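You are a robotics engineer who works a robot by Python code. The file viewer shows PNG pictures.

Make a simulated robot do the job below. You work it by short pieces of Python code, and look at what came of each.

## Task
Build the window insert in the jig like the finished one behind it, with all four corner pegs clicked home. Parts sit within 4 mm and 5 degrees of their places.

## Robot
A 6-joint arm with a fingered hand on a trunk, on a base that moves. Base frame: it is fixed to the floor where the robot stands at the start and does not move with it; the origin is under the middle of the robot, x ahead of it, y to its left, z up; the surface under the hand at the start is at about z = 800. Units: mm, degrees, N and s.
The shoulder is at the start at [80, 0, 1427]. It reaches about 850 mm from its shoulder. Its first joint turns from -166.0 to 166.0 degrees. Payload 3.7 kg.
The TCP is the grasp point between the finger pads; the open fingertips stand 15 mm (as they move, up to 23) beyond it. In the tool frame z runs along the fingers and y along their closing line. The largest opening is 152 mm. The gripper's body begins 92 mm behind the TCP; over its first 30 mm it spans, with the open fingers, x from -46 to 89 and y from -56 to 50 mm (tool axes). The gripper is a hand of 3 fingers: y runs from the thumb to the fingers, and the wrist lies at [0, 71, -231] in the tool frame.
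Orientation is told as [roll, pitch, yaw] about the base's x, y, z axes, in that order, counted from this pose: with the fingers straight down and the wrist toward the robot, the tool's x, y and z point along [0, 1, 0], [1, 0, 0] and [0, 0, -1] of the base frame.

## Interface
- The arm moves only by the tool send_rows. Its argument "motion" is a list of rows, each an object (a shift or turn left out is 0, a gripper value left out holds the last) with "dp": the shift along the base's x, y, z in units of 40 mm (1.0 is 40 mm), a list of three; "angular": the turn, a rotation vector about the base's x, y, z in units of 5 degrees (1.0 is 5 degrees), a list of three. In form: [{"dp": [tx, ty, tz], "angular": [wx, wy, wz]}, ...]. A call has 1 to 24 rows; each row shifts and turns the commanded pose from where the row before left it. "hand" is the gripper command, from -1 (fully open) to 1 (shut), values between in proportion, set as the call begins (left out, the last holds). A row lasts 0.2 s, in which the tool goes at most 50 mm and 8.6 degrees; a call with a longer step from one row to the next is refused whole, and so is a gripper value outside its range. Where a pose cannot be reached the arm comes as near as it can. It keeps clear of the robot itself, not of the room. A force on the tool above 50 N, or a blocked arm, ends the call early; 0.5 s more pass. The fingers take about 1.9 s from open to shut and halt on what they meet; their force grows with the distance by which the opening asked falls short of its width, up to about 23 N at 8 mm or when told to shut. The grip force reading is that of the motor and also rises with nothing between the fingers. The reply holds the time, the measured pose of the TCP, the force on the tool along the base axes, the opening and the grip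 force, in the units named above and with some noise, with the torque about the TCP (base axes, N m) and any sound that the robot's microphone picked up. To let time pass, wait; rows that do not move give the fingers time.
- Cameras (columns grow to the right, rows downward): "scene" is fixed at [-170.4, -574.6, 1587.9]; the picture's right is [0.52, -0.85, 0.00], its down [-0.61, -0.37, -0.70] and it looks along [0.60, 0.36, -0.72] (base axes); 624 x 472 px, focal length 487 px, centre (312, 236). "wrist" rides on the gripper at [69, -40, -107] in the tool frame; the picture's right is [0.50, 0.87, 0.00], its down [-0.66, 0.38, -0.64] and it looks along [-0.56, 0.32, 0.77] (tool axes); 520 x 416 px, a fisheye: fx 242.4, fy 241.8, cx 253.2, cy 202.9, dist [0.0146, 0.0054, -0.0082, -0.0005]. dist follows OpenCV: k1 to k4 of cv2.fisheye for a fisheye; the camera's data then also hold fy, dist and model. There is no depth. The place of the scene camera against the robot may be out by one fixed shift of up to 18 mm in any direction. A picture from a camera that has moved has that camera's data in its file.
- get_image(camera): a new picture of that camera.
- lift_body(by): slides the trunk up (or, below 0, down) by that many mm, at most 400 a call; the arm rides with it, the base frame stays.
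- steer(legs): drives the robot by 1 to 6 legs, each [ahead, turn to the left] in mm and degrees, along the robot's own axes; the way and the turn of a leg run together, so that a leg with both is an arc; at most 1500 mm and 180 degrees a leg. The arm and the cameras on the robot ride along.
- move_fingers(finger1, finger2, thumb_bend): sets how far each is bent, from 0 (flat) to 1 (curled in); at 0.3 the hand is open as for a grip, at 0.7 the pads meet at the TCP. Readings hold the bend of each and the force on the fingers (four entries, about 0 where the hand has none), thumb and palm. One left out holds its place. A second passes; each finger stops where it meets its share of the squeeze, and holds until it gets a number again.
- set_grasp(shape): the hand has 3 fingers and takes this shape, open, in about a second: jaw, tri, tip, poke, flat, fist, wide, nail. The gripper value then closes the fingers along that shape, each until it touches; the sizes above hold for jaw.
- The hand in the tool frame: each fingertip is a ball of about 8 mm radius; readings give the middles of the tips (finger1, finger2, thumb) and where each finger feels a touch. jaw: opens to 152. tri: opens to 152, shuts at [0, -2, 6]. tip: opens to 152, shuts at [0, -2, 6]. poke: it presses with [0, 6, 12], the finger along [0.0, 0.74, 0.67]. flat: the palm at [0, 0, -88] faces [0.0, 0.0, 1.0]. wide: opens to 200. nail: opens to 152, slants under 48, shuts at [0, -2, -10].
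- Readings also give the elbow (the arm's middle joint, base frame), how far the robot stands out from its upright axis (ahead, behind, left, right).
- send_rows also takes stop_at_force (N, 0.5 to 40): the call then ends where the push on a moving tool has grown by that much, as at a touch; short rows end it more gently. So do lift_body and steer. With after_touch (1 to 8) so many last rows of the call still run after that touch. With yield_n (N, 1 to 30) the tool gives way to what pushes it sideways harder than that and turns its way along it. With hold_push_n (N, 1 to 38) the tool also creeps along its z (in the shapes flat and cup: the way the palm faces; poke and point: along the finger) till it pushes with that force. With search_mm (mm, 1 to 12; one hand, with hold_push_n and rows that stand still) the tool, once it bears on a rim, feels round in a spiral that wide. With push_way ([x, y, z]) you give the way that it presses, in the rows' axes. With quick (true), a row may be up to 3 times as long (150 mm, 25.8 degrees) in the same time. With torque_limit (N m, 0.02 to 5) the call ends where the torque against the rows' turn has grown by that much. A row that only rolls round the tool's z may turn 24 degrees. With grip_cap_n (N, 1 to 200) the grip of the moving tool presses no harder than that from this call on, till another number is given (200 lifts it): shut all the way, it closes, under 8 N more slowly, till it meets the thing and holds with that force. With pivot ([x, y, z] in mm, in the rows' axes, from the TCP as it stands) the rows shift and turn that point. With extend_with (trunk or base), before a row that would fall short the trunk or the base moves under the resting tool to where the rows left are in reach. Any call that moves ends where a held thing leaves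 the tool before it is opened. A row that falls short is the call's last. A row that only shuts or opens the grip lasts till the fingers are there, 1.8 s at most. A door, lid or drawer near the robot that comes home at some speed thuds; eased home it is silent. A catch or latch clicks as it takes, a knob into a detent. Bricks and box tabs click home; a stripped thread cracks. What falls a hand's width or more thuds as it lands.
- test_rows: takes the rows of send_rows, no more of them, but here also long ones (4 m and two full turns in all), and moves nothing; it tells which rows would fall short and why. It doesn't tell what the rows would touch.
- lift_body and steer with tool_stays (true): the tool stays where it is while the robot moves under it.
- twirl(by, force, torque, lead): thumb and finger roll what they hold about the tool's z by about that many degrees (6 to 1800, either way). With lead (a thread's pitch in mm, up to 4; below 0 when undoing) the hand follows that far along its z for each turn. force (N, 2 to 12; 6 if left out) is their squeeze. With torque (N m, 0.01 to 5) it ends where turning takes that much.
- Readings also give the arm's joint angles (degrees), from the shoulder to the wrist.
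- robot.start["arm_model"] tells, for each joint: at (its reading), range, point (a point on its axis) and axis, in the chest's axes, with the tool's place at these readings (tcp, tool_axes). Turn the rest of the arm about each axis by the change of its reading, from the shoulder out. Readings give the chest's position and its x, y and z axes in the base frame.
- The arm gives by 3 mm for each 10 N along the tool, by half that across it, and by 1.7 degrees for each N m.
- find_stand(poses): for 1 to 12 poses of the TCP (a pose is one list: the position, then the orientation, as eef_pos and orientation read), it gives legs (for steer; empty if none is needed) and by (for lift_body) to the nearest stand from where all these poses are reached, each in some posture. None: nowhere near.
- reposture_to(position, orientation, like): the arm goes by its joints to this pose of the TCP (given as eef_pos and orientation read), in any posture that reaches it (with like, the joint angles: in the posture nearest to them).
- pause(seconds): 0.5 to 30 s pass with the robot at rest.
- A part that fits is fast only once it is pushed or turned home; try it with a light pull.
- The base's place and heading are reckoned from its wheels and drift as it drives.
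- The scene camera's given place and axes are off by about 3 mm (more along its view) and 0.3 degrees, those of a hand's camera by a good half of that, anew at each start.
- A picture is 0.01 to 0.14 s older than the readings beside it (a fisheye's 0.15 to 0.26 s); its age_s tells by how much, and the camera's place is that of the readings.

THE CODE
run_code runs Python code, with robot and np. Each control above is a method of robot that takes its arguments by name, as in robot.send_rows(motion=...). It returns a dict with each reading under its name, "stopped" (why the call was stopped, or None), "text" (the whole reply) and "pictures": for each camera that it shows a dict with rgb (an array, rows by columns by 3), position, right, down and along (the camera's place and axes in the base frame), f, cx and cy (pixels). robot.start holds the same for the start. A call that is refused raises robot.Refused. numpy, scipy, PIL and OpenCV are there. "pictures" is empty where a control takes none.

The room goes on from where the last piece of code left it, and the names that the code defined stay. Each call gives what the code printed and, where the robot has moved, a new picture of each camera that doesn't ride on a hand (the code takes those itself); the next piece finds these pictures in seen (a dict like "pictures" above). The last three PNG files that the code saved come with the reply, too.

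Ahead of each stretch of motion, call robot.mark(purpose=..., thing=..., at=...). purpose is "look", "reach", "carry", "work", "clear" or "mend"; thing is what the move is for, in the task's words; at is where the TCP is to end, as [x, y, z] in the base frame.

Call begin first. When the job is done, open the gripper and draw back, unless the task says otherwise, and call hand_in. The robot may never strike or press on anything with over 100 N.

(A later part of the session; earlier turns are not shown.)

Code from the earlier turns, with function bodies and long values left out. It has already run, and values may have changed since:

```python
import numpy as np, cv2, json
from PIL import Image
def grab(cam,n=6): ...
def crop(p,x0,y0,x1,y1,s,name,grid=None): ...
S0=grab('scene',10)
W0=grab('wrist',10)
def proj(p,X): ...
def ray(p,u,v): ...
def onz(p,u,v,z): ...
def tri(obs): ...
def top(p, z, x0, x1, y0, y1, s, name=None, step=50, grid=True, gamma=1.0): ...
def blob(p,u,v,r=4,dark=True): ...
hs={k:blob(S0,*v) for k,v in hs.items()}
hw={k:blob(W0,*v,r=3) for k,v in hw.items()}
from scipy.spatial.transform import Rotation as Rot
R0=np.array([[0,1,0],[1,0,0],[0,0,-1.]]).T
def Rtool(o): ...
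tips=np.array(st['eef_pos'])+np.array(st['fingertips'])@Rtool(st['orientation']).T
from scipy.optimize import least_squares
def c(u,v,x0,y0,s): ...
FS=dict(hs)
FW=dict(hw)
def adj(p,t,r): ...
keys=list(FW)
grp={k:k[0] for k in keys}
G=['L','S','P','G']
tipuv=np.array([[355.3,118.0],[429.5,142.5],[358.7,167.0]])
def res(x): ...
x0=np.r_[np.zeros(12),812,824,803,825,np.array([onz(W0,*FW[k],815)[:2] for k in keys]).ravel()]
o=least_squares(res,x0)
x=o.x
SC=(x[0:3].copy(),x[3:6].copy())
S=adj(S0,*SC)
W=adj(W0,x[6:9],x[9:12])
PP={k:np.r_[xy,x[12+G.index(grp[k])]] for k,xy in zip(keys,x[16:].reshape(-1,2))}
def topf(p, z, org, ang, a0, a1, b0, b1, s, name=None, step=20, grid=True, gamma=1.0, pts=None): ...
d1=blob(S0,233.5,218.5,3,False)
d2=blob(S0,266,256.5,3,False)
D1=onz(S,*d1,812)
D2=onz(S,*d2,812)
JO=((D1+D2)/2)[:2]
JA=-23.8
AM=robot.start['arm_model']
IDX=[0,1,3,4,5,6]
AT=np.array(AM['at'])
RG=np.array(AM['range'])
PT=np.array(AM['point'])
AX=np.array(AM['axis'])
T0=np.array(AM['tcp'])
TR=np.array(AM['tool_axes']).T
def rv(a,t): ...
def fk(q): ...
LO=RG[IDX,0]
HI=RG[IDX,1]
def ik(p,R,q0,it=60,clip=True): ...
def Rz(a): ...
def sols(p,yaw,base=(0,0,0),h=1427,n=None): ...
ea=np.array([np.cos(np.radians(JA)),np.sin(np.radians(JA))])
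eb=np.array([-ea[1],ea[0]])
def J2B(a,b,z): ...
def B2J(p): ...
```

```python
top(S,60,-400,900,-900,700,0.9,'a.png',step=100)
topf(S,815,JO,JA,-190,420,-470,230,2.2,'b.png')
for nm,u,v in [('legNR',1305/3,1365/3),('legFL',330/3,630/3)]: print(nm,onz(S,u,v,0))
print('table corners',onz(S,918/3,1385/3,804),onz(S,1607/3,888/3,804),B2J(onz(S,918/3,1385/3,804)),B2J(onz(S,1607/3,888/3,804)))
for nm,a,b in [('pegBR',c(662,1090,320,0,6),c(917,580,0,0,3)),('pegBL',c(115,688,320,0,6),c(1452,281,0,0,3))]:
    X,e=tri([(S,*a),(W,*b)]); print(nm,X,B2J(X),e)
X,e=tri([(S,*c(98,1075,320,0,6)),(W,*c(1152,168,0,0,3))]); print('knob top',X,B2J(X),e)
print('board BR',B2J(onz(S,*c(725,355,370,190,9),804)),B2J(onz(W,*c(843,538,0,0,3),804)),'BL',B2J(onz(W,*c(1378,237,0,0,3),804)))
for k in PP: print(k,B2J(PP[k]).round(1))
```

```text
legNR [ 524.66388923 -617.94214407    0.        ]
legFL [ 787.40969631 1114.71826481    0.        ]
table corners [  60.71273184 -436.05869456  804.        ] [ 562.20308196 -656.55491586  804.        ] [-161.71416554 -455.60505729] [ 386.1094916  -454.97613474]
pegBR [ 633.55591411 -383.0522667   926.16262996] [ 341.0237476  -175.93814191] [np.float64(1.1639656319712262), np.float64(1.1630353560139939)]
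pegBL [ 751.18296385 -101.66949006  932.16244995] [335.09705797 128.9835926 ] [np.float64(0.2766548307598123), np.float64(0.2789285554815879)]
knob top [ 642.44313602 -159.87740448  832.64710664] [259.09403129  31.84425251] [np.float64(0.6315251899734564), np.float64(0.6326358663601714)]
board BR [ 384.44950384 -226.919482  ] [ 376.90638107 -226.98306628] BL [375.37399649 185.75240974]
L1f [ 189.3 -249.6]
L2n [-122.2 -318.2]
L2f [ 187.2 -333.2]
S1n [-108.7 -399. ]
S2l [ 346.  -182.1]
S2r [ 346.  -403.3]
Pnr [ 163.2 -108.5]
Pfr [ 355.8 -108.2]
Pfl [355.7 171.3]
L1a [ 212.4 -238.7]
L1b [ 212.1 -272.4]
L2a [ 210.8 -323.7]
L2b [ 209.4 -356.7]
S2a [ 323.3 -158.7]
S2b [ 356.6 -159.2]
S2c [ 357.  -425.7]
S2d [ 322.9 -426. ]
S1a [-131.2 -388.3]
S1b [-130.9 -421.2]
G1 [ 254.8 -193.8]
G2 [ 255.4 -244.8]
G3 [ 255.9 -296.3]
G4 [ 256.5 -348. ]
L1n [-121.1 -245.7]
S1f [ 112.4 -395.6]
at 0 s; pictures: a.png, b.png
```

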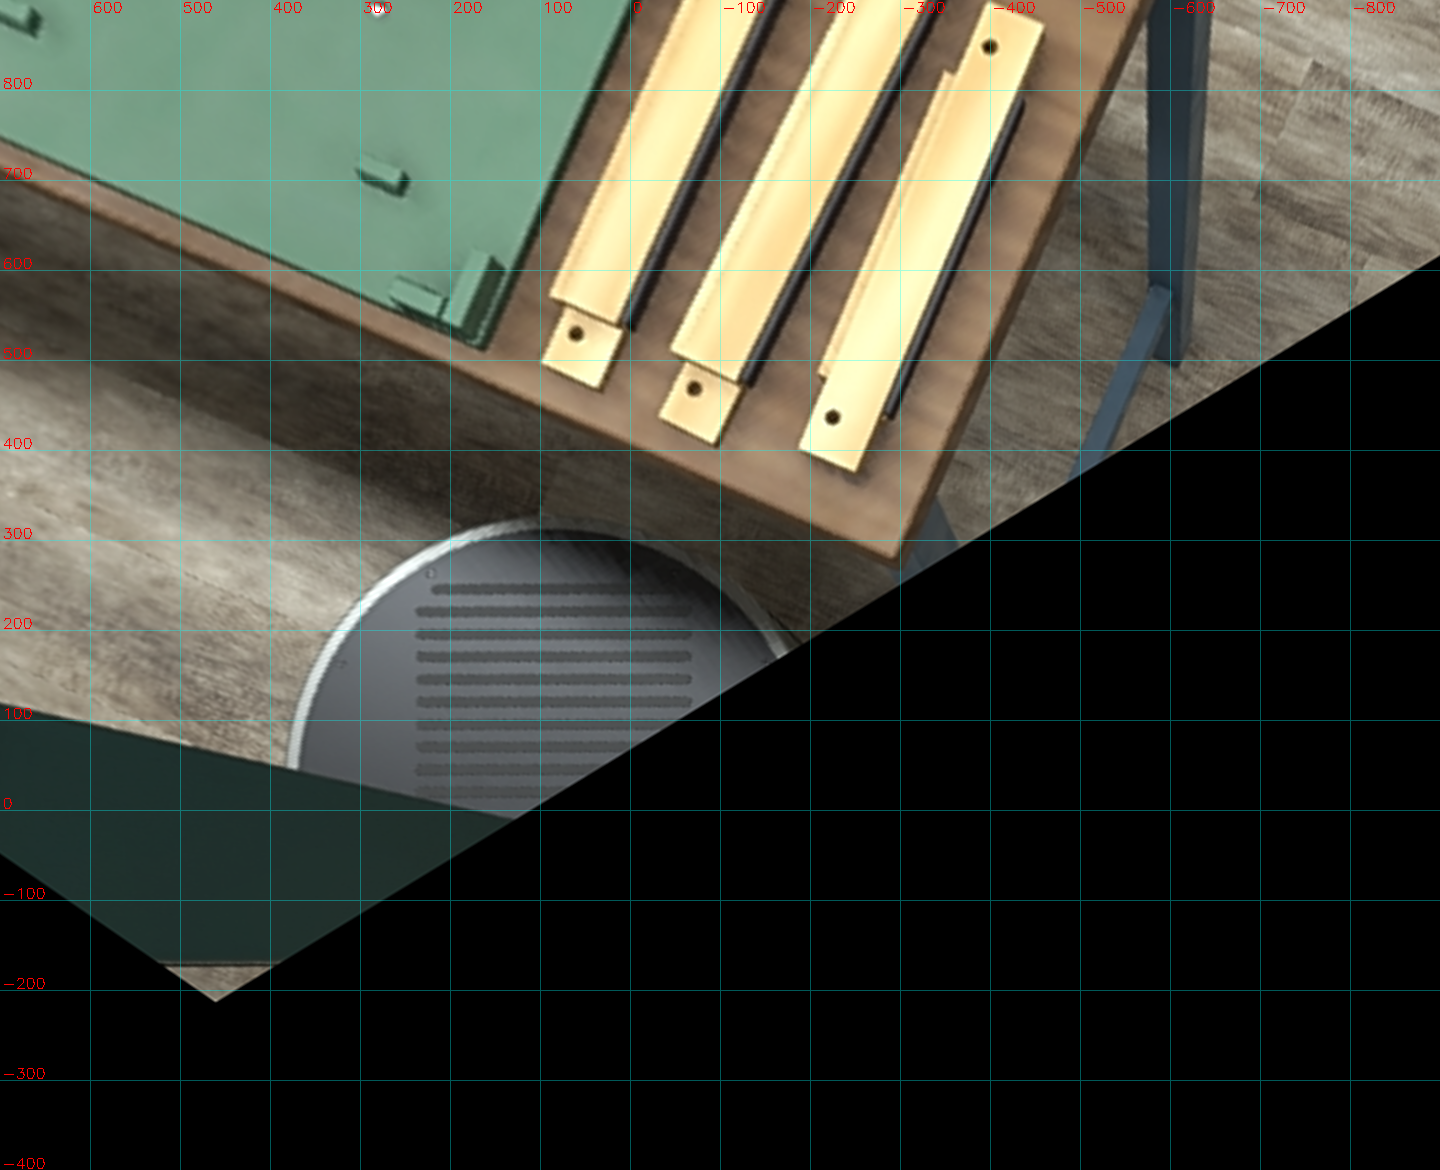

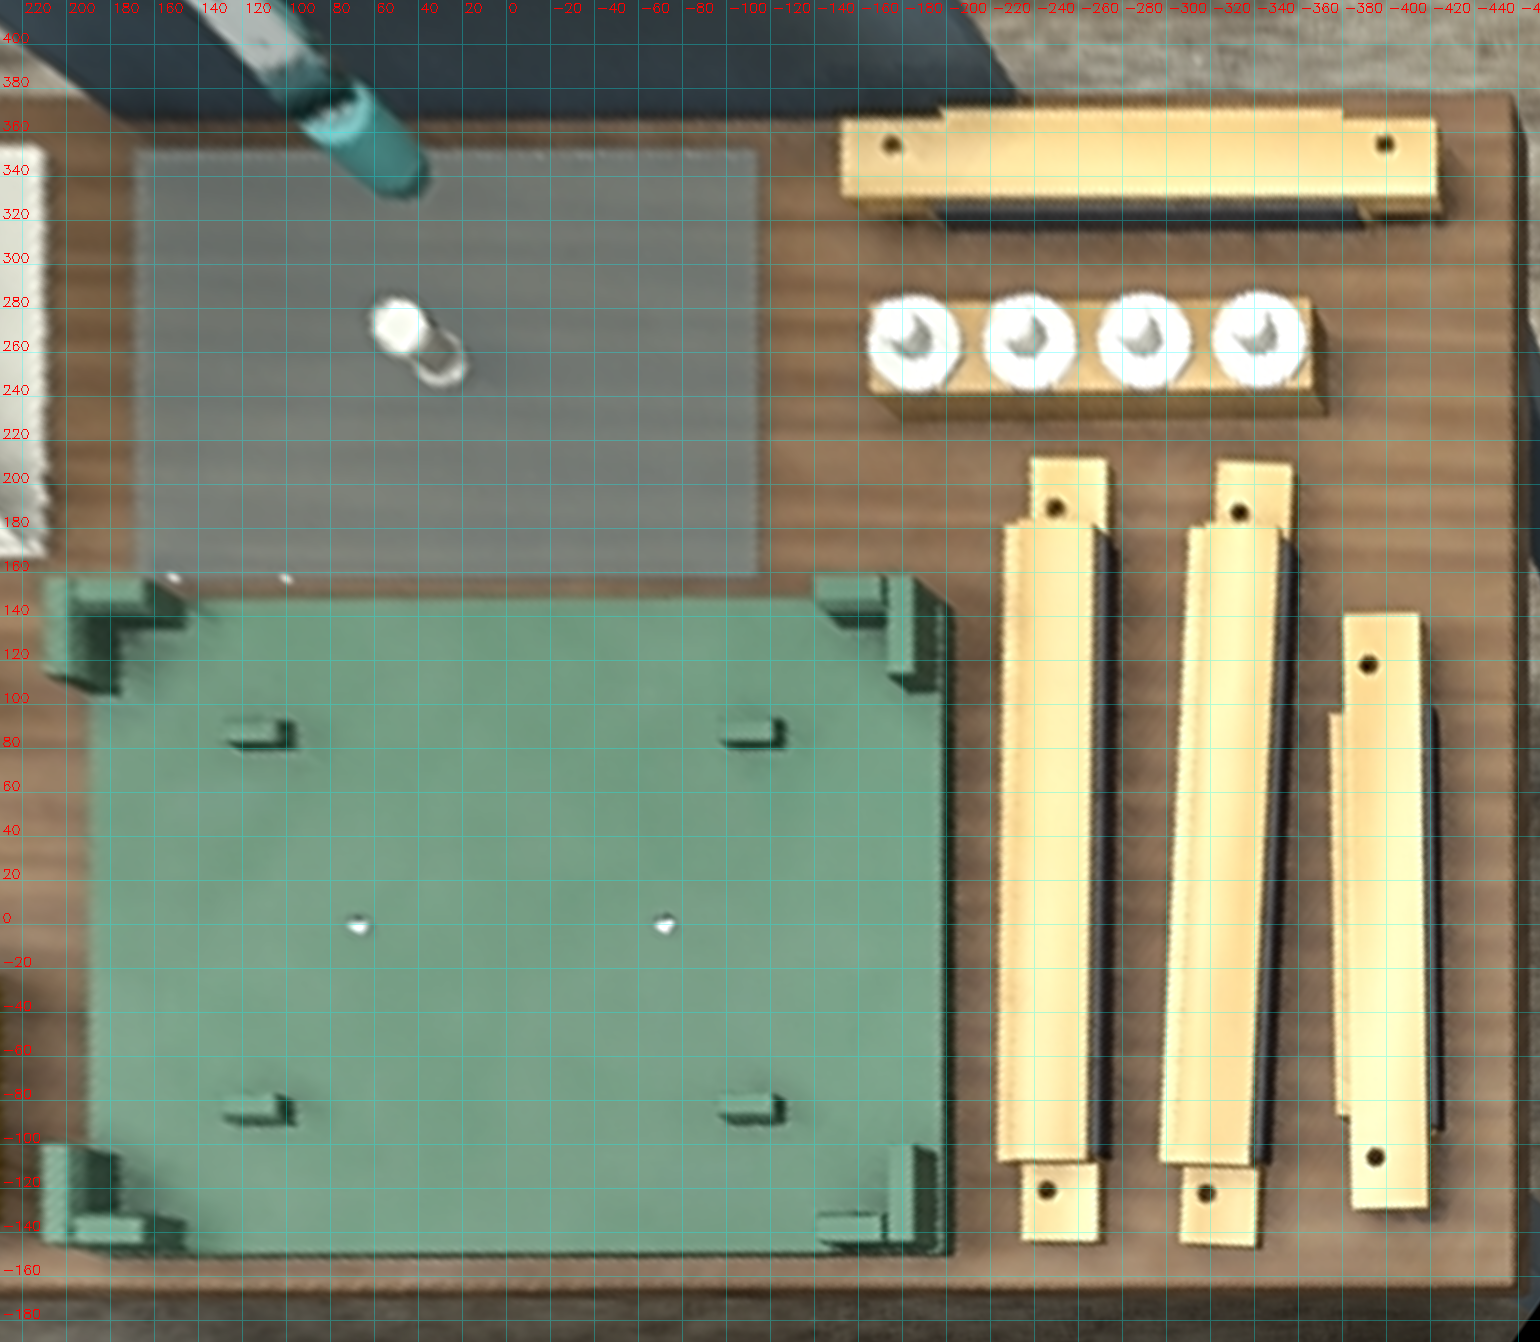

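```python
def solve(p,yaw,base,h,tilt=None):
    B=Rz(base[2]); pc=B.T@(np.array(p)-[base[0],base[1],h]); R=B.T@Rz(yaw)@R0
    w=pc+R@np.array([0,71,-231.]); az=np.degrees(np.arctan2(w[1],w[0]-80)); rho=(yaw-base[2]-az+180)%360-180
    q,e=ik(pc,R,[-az,20,70,-35*np.sin(np.radians(rho)),-80,-rho],clip=False)
    el=B@fk(q)[2][2]+[base[0],base[1],h]
    return q,e,el,rho
def margin(q): 
    m=np.minimum(q-LO,HI-q); m[2]=min(m[2],q[2]-15); return m.min()
keyp=[('L1',J2B(34,-241,826),90),('far',J2B(104,0,832),180),('far+',J2B(104,0,865),180),('L2',J2B(32,-319,826),90),('near+',J2B(-104,0,862),0),('near',J2B(-104,0,832),0),
('S2',J2B(331,-293,826),180),('right',J2B(0,-170,832),270),('right+',J2B(0,-170,865),270),('S1',J2B(2,-412,826),270),('S1+',J2B(2,-412,865),270),('left+',J2B(0,170,865),90),('left',J2B(0,170,832),90),
('pane',J2B(259,32,835),130),('paneP',J2B(0,0,855),130),('G1',J2B(255,-194,850),130),('G4',J2B(256,-348,850),130),('NR',J2B(-110,-155,855),60),('NL',J2B(-110,155,855),170),('FR',J2B(110,-155,855),120),('FL',J2B(110,155,855),160)]
for th,d in [(-52,84),(-60,85),(-45,80)]:
    base=(d*np.cos(np.radians(th)),d*np.sin(np.radians(th)),th); print('base',np.round(base))
    for nm,p,y in keyp:
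        ok=[]
        for h in range(1199,1480,10):
            q,e,el,rho=solve(p,y+JA,base,h)
            if e<.5 and margin(q)>0: ok.append((h,margin(q),q,el,rho))
        if ok:
            b=max(ok,key=lambda t:min(t[1],10)+t[0]*1e-3)
            print(' ',nm,'h',ok[0][0],ok[-1][0],'best',b[0],round(b[1],1),b[2].round().astype(int),'elbow',b[3].round().astype(int),'rho',round(b[4]))
        else: print(' ',nm,'none',solve(p,y+JA,base,1479)[0].round())
```

```text
base [ 52. -66. -52.]
  L1 h 1279 1479 best 1479 34.3 [-26  -1  80 -41 -81 -85] elbow [ 129 -143 1137] rho 92
  far h 1199 1479 best 1479 33.6 [ -58    6   74  -26  -47 -138] elbow [ 173 -122 1144] rho 151
  far+ h 1199 1479 best 1479 29.4 [ -58    5   83  -23  -54 -143] elbow [ 164 -123 1142] rho 151
  L2 h 1229 1479 best 1479 44.4 [-10   1  78 -40 -71 -97] elbow [ 134 -158 1139] rho 108
  near+ none [ -65.   -5.   93.   26. -120.   43.]
  near h 1479 1479 best 1479 1.5 [ -65   -4   85   25 -113   40] elbow [ 115 -126 1136] rho -36
  S2 h 1199 1359 best 1349 13.2 [-13  49  28  15 -39 157] elbow [ 319 -304 1150] rho -165
  right h 1369 1479 best 1479 20.1 [-10  -4  86  38 -95  70] elbow [ 107 -135 1136] rho -72
  right+ h 1399 1479 best 1479 14.3 [ -10   -6   95   38 -101   75] elbow [ 102 -130 1136] rho -72
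  S1 h 1429 1479 best 1479 14.4 [  24   26   42   24 -101   35] elbow [ 144 -304 1187] rho -38
  S1+ h 1469 1479 best 1479 3.2 [  24   22   59   25 -112   40] elbow [ 139 -282 1174] rho -38
  left+ h 1439 1479 best 1469 11.6 [ -86   38   31  -20 -103  -30] elbow [ 298    5 1223] rho 32
  left h 1409 1439 best 1439 13.0 [ -86   39   28  -20 -102  -30] elbow [ 302    8 1197] rho 32
  pane h 1199 1369 best 1359 16.7 [-56  47  32 -41 -74 -92] elbow [ 374 -110 1152] rho 102
  paneP h 1339 1479 best 1479 23.8 [-74   0  86 -40 -91 -83] elbow [ 134 -116 1138] rho 84
  G1 h 1199 1469 best 1469 15.0 [ -31   37   30  -43  -48 -104] elbow [ 317 -214 1216] rho 128
  G4 h 1199 1449 best 1449 10.1 [ -12   42   25  -36  -37 -123] elbow [ 294 -292 1217] rho 146
  NR none [ -49.  -18.  103.  -27. -115.  -45.]
  NL h 1299 1479 best 1479 30.3 [-106    7   78  -40  -85  -88] elbow [ 145  -68 1144] rho 92
  FR h 1239 1479 best 1479 40.8 [ -40    6   79  -39  -74 -101] elbow [ 171 -145 1144] rho 109
  FL h 1199 1479 best 1479 21.6 [-77  33  37 -43 -61 -92] elbow [ 295  -37 1211] rho 111
base [ 43. -74. -60.]
  L1 h 1289 1479 best 1479 32.0 [-38   1  78 -40 -83 -82] elbow [ 123 -159 1139] rho 88
  far h 1199 1479 best 1479 36.7 [ -67   10   69  -27  -46 -135] elbow [ 176 -130 1149] rho 149
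  far+ h 1199 1479 best 1479 32.1 [ -67    8   78  -25  -54 -140] elbow [ 166 -132 1146] rho 149
  L2 h 1239 1479 best 1479 41.8 [-23   2  77 -41 -73 -93] elbow [ 122 -173 1140] rho 103
  near+ none [ -74.   -1.   89.   27. -119.   45.]
  near h 1469 1479 best 1479 2.6 [ -74    0   81   25 -112   41] elbow [ 117 -134 1138] rho -38
  S2 h 1199 1339 best 1339 11.6 [-24  50  27  13 -39 160] elbow [ 313 -311 1148] rho -168
  right h 1349 1479 best 1479 23.0 [-23  -4  85  39 -92  74] elbow [  94 -151 1136] rho -77
  right+ h 1379 1479 best 1479 17.3 [-23  -5  94  39 -98  79] elbow [  88 -147 1136] rho -77
  S1 h 1429 1479 best 1479 13.9 [  13   23   46   25 -101   39] elbow [ 132 -304 1180] rho -41
  S1+ h 1469 1479 best 1479 3.5 [  13   20   62   27 -111   44] elbow [ 126 -285 1170] rho -41
  left+ h 1419 1449 best 1439 8.5 [ -94   42   30  -21 -107  -32] elbow [ 293    1 1209] rho 32
  left h 1389 1409 best 1409 10.0 [ -94   43   28  -21 -105  -31] elbow [ 296    3 1183] rho 32
  pane h 1199 1329 best 1329 12.0 [-65  52  27 -41 -75 -91] elbow [ 373 -115 1148] rho 101
  paneP h 1339 1479 best 1479 23.7 [-83   4  82 -40 -91 -82] elbow [ 136 -119 1141] rho 83
  G1 h 1199 1459 best 1449 18.5 [ -41   37   33  -41  -53 -105] elbow [ 305 -220 1199] rho 125
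  G4 h 1199 1439 best 1439 12.5 [ -22   42   28  -36  -41 -122] elbow [ 283 -297 1207] rho 144
  NR none [ -61.  -15.  101.  -25. -118.  -41.]
  NL h 1289 1479 best 1479 32.0 [-113   11   73  -40  -83  -88] elbow [ 142  -64 1150] rho 93
  FR h 1239 1479 best 1479 39.7 [-50   9  75 -40 -75 -98] elbow [ 170 -158 1148] rho 106
  FL h 1199 1469 best 1459 16.8 [-86  38  32 -43 -61 -92] elbow [ 295  -40 1210] rho 110
base [ 57. -57. -45.]
  L1 h 1269 1479 best 1479 36.9 [-15  -1  81 -41 -78 -88] elbow [ 138 -127 1137] rho 96
  far h 1199 1479 best 1479 29.8 [ -48    4   77  -24  -46 -142] elbow [ 171 -110 1141] rho 153
  far+ h 1199 1479 best 1479 26.0 [ -48    2   86  -21  -53 -146] elbow [ 163 -111 1140] rho 153
  L2 h 1219 1479 best 1479 46.9 [   0    2   78  -40  -68 -100] elbow [ 146 -146 1139] rho 112
  near+ none [ -55.   -7.   95.   24. -121.   40.]
  near h 1479 1479 best 1479 0.3 [ -55   -6   88   23 -115   37] elbow [ 112 -113 1136] rho -33
  S2 h 1199 1349 best 1349 11.9 [ -4  49  27  17 -39 153] elbow [ 326 -297 1153] rho -163
  right h 1379 1479 best 1479 17.5 [  1  -4  85  37 -98  67] elbow [ 121 -121 1136] rho -67
  right+ h 1419 1479 best 1479 11.6 [   1   -5   94   38 -103   72] elbow [ 116 -116 1136] rho -67
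  S1 h 1429 1479 best 1479 17.2 [ 33  30  34  22 -98  32] elbow [ 155 -311 1202] rho -36
  S1+ h 1469 1479 best 1479 4.2 [  33   25   54   24 -111   38] elbow [ 149 -283 1183] rho -36
  left+ h 1459 1479 best 1479 9.0 [ -78   33   39  -21 -106  -32] elbow [ 291    5 1210] rho 33
  left h 1419 1459 best 1459 14.6 [ -78   35   30  -21 -100  -30] elbow [ 302   12 1201] rho 33
  pane h 1199 1389 best 1389 10.6 [-47  46  26 -42 -68 -89] elbow [ 385 -102 1179] rho 104
  paneP h 1329 1479 best 1479 25.0 [-65  -3  89 -40 -90 -85] elbow [ 130 -107 1136] rho 86
  G1 h 1199 1479 best 1479 10.7 [ -21   38   26  -45  -44 -103] elbow [ 329 -209 1230] rho 130
  G4 h 1199 1449 best 1439 17.1 [  -2   39   32  -31  -40 -130] elbow [ 292 -278 1197] rho 149
  NR h 1469 1479 best 1479 2.8 [ -36  -20  104  -29 -112  -50] elbow [  32 -100 1146] rho 45
  NL h 1299 1479 best 1479 29.5 [-99   3  82 -40 -85 -89] elbow [ 145  -69 1140] rho 92
  FR h 1239 1479 best 1479 42.6 [ -29    5   80  -39  -72 -104] elbow [ 175 -130 1142] rho 112
  FL h 1199 1479 best 1479 32.0 [-69  27  47 -42 -64 -96] elbow [ 284  -37 1191] rho 112
at 0 s; pictures: none, as the robot has not moved
```

```python
from scipy.interpolate import PchipInterpolator
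LAST=dict(robot.start); LOG=[]
def Rp(yaw,tilt=0.,roll=0.): return Rz(yaw)@R0@rv(np.array([1.,0,0]),np.radians(tilt))@rv(np.array([0,1.,0]),np.radians(roll))
def decomp(R,near):
    y,t,r=Rot.from_matrix(R0.T@R).as_euler('ZXY',degrees=True); y=-y
    return y+360*np.round((near-y)/360),t,r
YAW=0.
def cur():
    global YAW
    y,t,r=decomp(Rtool(LAST['orientation']),YAW)
    return np.r_[LAST['eef_pos'],y,t,r]
def note(r,show=True):
    global LAST
    LAST=r; LOG.append({k:v for k,v in r.items() if k!='pictures'})
    if show:
        extra=[l for l in r['text'].split('\n') if not any(l.startswith(k) for k in('clock','eef_pos','orientation','ft_','opening','gripper_force','shape','bend','finger forces','fingertips','joint angles','elbow','trunk','robot x','stands','chest'))]
        print('t',r['clock'],'pose',cur().round(1),'J',B2J(r['eef_pos']).round(1),'F',r['ft_force'],'T',r['ft_torque'],'open',r['opening'],'gf',r['gripper_force'],'ff',r['finger forces'],'q',r['joint angles'],'h',r['chest position'][2],'| stop',r['stopped'],extra)
    return r
def path(wps,v=40.,w=7.,start=None,nmin=2):
    P=[cur() if start is None else np.array(start,float)]+[np.r_[np.array(x,float),np.zeros(6-len(x))] for x in wps]; P=np.array(P)
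    d=np.diff(P,axis=0); seg=np.maximum(np.linalg.norm(d[:,:3],axis=1)/v,np.linalg.norm(d[:,3:],axis=1)/w)+1e-6
    s=np.r_[0,np.cumsum(seg)]; f=PchipInterpolator(s,P,axis=0)
    ss=np.linspace(0,s[-1],400); Q=f(ss); dq=np.diff(Q,axis=0)
    L=np.r_[0,np.cumsum(np.maximum(np.linalg.norm(dq[:,:3],axis=1)/v,np.linalg.norm(dq[:,3:],axis=1)/w)+1e-9)]
    n=max(nmin,int(np.ceil(L[-1]+2)))
    wt=np.minimum(1,np.minimum(np.arange(1,n+1),np.arange(n,0,-1))/3.)
    u=np.r_[0,np.cumsum(wt)]/wt.sum()*L[-1]
    return f(np.interp(u,L,ss))
def torows(Q):
    rows=[]
    for a,b in zip(Q[:-1],Q[1:]):
        rv_=Rot.from_matrix(Rp(*b[3:])@Rp(*a[3:]).T).as_rotvec(degrees=True)
        rows.append({'dp':((b[:3]-a[:3])/40).round(5).tolist(),'angular':(rv_/5).round(5).tolist()})
    return rows
def state():
    ch=np.array(LAST['chest position']); ax=np.array(LAST['chest axes']); return ch,np.degrees(np.arctan2(ax[0][1],ax[0][0]))
def sim(Q,dh=0,verbose=True,q0=None,base=None):
    ch,hd=state() if base is None else base; ch=ch+[0,0,dh]; B=Rz(hd); q=np.array(LAST['joint angles'])[IDX] if q0 is None else q0; out=[]
    for x in Q:
        q,e=ik(B.T@(x[:3]-ch),B.T@Rp(*x[3:]),q,clip=False); el=B@fk(q)[2][2]+ch; out.append(q)
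        if verbose: print(x.round(0).astype(int),q.round().astype(int),'e%.1f'%e,'m%.1f'%np.minimum(q-LO,HI-q).min(),el.round().astype(int))
    return np.array(out)
def test(Q):
    rows=torows(Q)
    if len(rows)>24:
        idx=np.round(np.linspace(0,len(Q)-1,25)).astype(int); rows=torows(Q[idx])
    print(robot.test_rows(motion=rows)['text'])
def run(Q,hand=None,still=0,**kw):
    global YAW
    rows=torows(Q)+[{'dp':[0,0,0]}]*still
    assert len(rows)<=24,len(rows)
    if hand is not None: kw['hand']=hand
    r=robot.send_rows(motion=rows,**kw); YAW=Q[-1][3]
    return note(r)
def hand_for(op): return 1-2*op/152.
Q=path([np.r_[J2B(34,-243,960),90+JA]]); sim(Q); test(Q)
base2=(np.array([86*np.cos(np.radians(-56)),86*np.sin(np.radians(-56)),1427]),-56)
for bs in [(np.array([0,0,1427]),-20),(np.array([0,0,1427]),-56),base2]:
    sim(Q[-1:],base=bs,q0=np.array([20,10,90,-40,-90,-100.]))
```

```text
[ 512 -314 1078    0    0    0] [  32   77    4  -22 -115  -35] e0.0 m0.2 [ 369 -181 1385]
[ 506 -314 1074    2    0    0] [  32   81   -5  -22 -109  -35] e0.0 m-7.2 [ 370 -182 1405]
[ 494 -314 1067    7    0    0] [  32   84  -16  -24 -101  -36] e0.0 m-17.9 [ 370 -184 1427]
[ 475 -315 1055   13    0    0] [ 33  87 -27 -27 -91 -39] e0.0 m-29.1 [ 368 -186 1446]
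[ 456 -316 1043   20    0    0] [ 33  89 -36 -31 -82 -40] e0.0 m-38.0 [ 365 -188 1458]
[ 438 -316 1031   26    0    0] [ 34  91 -44 -36 -73 -42] e0.0 m-45.6 [ 362 -192 1466]
[ 419 -317 1019   33    0    0] [ 35  91 -50 -41 -65 -42] e0.0 m-52.3 [ 359 -195 1470]
[ 400 -318 1007   40    0    0] [ 36  92 -56 -47 -58 -42] e0.0 m-58.2 [ 355 -200 1471]
[ 382 -318  996   46    0    0] [ 37  91 -61 -55 -51 -40] e0.0 m-63.5 [ 351 -207 1470]
[ 363 -319  984   53    0    0] [ 39  91 -66 -65 -45 -36] e0.0 m-68.2 [ 345 -214 1467]
[ 344 -320  972   60    0    0] [ 41  90 -70 -77 -41 -30] e0.0 m-72.3 [ 339 -223 1461]
[ 332 -320  964   64    0    0] [ 42  89 -73 -86 -38 -26] e0.0 m-74.7 [ 333 -230 1456]
[ 326 -321  960   66    0    0] [ 43  88 -74 -91 -37 -23] e0.0 m-75.8 [ 330 -234 1453]
would fall short: row 1, 2, 3, 4, 5, 6, 7, 8, 9, 10, 11, 12 (row 1: joint 3, 5 at its end (1 is at the shoulder); short by 5.0 mm and 1.0 degrees; another posture of the arm reaches the last pose; with extend_with the robot looks for a place from which the rows are in reach)
fingertips at the last pose, as now bent (base frame): [[275.0, -252.0, 954.0], [409.0, -311.0, 955.0], [291.0, -397.0, 954.0]]
[ 326 -321  960   66    0    0] [  19   13  104  -39 -101 -119] e0.0 m13.7 [ 162  -98 1103]
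[ 326 -321  960   66    0    0] [ -24   13  103  -41 -106 -113] e0.0 m9.3 [ 142 -126 1103]
[ 326 -321  960   66    0    0] [ -32    2  119  -44 -113 -111] e0.0 m2.3 [ 133 -156 1087]
at 0 s; pictures: scene
```

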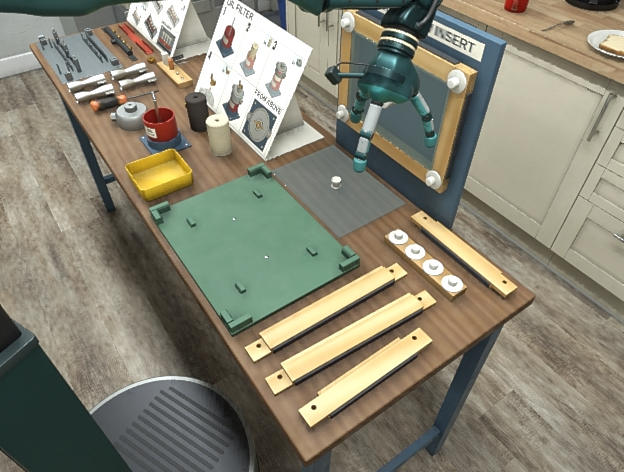

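```python
pA=J2B(34,-243,935); yA=90+JA
qA,e,el,rho=solve(pA,yA,(0,0,0),1427); print(qA.round(1),e)
q0=np.array(LAST['joint angles'])[IDX]
for t in np.linspace(0,1,11):
    x,R,ps,_=fk(q0+(qA-q0)*t); x=x+[0,0,1427]; tp=x+np.array(LAST['fingertips'])@R.T
    print(round(t,1),B2J(x).round(),round(x[2]),'tips a',B2J(tp)[:,0].round(),'z',tp[:,2].round(),'wrist',B2J(ps[4]).round(),round(ps[4][2]+1427))
for bs in [(np.array([0,0,1427]),-56),base2]:
    sim(np.array([np.r_[pA,yA,0,0]]),base=bs,q0=qA)
```

```text
[  43.    14.3   96.7  -37.5  -94.4 -117.8] 0.0008790266112078289
0.0 [ 202. -161.] 1078 tips a [210. 269. 125.] z [1072. 1072. 1072.] wrist [ 266. -132.] 1309
0.1 [ 210. -168.] 1051 tips a [210. 283. 138.] z [1049. 1046. 1040.] wrist [ 262. -143.] 1285
0.2 [ 212. -176.] 1026 tips a [202. 289. 145.] z [1026. 1022. 1011.] wrist [ 253. -153.] 1262
0.3 [ 208. -184.] 1003 tips a [188. 289. 148.] z [1005. 1001.  986.] wrist [ 239. -162.] 1241
0.4 [ 198. -193.] 983 tips a [168. 281. 145.] z [985. 983. 964.] wrist [ 221. -169.] 1222
0.5 [ 182. -201.] 966 tips a [143. 266. 138.] z [967. 967. 946.] wrist [ 198. -175.] 1205
0.6 [ 161. -210.] 952 tips a [113. 245. 125.] z [952. 954. 933.] wrist [ 172. -179.] 1191
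0.7 [ 135. -219.] 941 tips a [ 80. 217. 108.] z [939. 943. 924.] wrist [ 142. -180.] 1179
0.8 [ 105. -227.] 935 tips a [ 43. 185.  87.] z [931. 935. 920.] wrist [ 108. -180.] 1171
0.9 [  71. -235.] 933 tips a [  3. 148.  62.] z [927. 930. 922.] wrist [  72. -177.] 1167
1.0 [  34. -243.] 935 tips a [-39. 107.  34.] z [929. 929. 929.] wrist [  34. -172.] 1166
[ 326 -321  935   66    0    0] [ -24   12  100  -41 -102 -110] e0.0 m13.2 [ 136 -122 1101]
[ 326 -321  935   66    0    0] [ -32    0  115  -43 -109 -107] e0.0 m6.3 [ 125 -152 1086]
at 0 s; pictures: none, as the robot has not moved
```

```python
robot.mark(purpose="reach",thing="first long bar of the window insert",at=pA.round().tolist())
like=np.insert(qA,2,0).tolist()
r=robot.reposture_to(position=pA.tolist(),orientation=[0,0,yA],like=like); YAW=yA; note(r)
W1=grab('wrist',6); 
Image.fromarray(W1['rgb']).resize((1560,1248),Image.BICUBIC).save('a.png')
print({k:v for k,v in W1.items() if k!='rgb'})
```

```text
t 3.3 pose [ 3.266e+02 -3.204e+02  9.345e+02  6.610e+01  2.000e-01  1.000e-01] J [  34.9 -242.5] F [0.3, 0.5, -0.3] T [0.02, 0.03, 0.02] open 151.8 gf 0.0 ff [0.0, 0.0, 0.0, 0.0, 0.0, 0.1] q [43.0, 14.2, 0.0, 96.6, -37.8, -94.3, -117.7] h 1426.9 | stop None []
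{'position': array([ 246.1, -328.8, 1041.6]), 'right': array([-0.1061,  0.9943, -0.0039]), 'down': array([0.7626, 0.0839, 0.6415]), 'along': array([ 0.6382,  0.0651, -0.7671]), 'f': 242.4, 'cx': 253.2, 'cy': 202.9, 'fy': 241.8, 'dist': array([ 0.0146,  0.0054, -0.0082, -0.0005]), 'model': 'fisheye', 'age_s': 0.24}
at 3 s; pictures: scene, a.png
```

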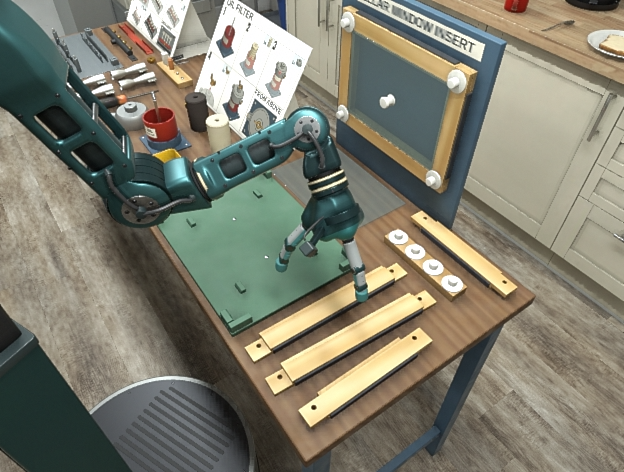

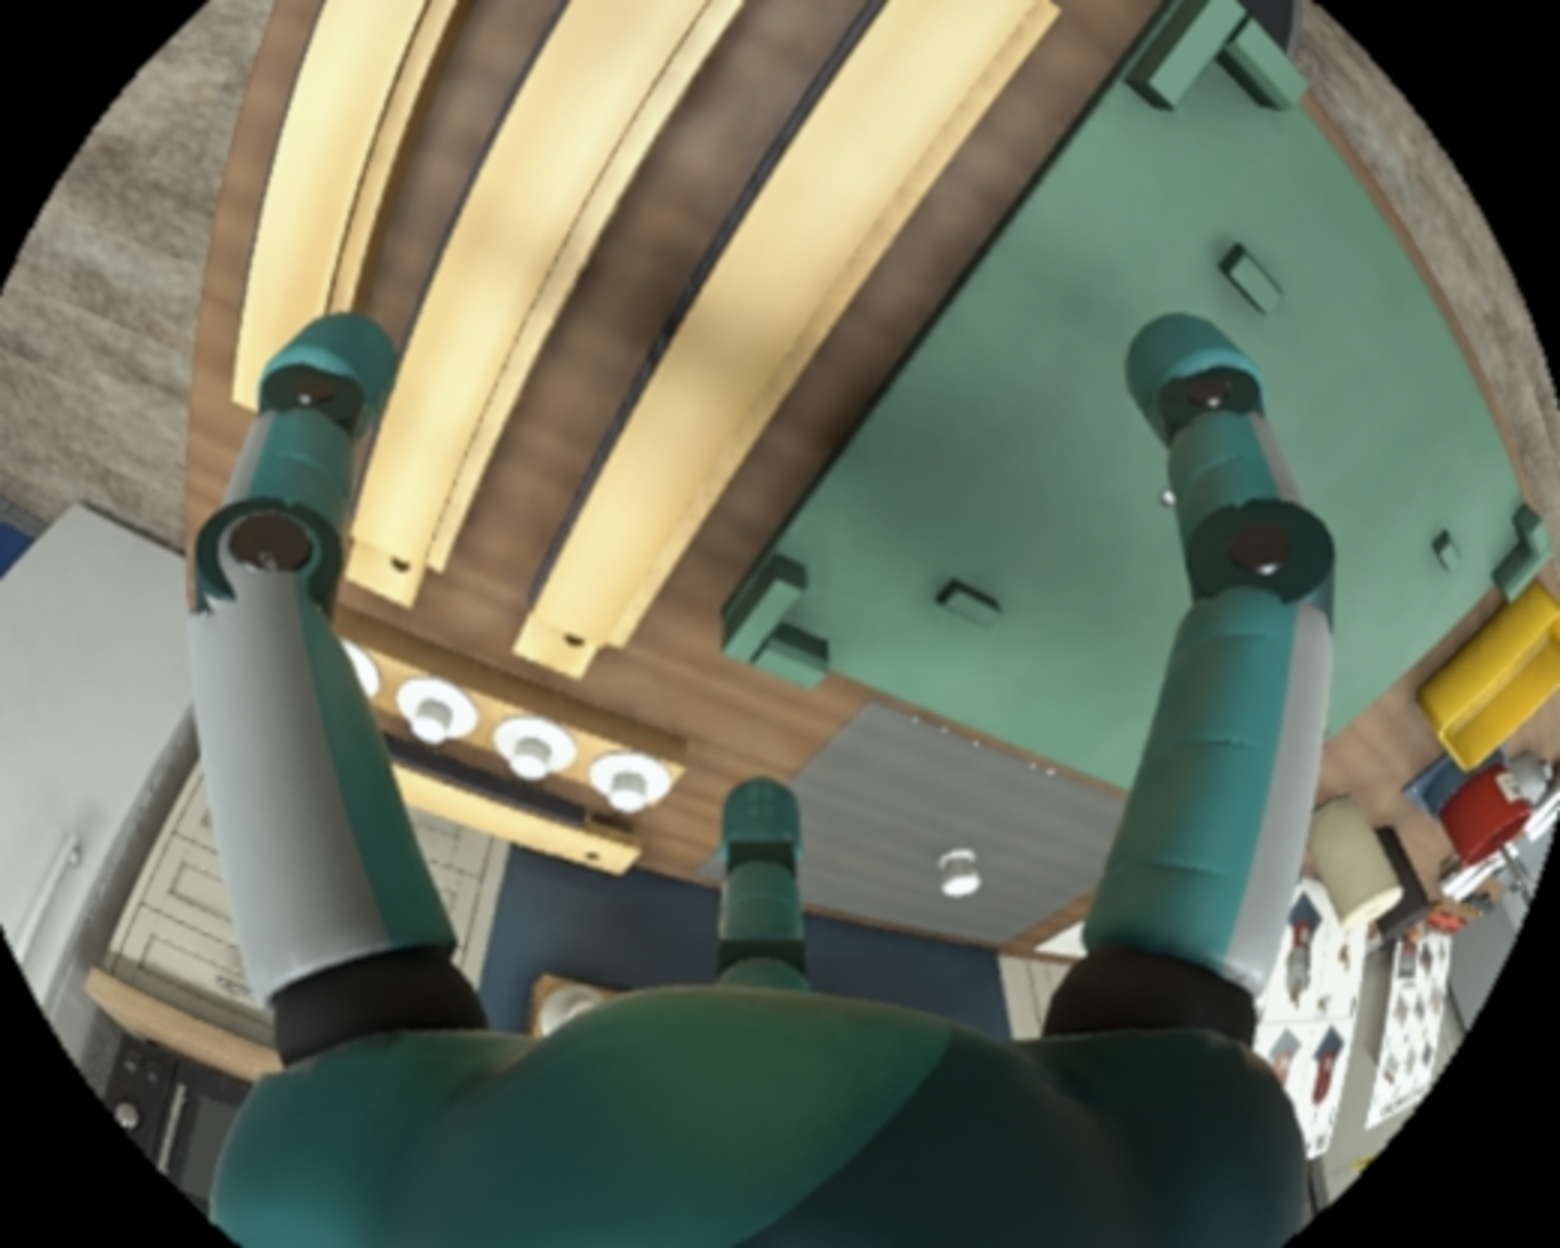

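```python
np.set_printoptions(suppress=True,linewidth=200)
S1=adj(grab('scene',8),*SC)
crop(S1,320,0,520,240,6,'a.png')
topf(W1,824.4,JO,JA,-160,380,-440,-120,2.8,'b.png',gamma=1.5)
topf(W1,810,JO,JA,-170,170,-230,230,3.5,'c.png')
```

```text
at 3 s; pictures: a.png, b.png, c.png
```

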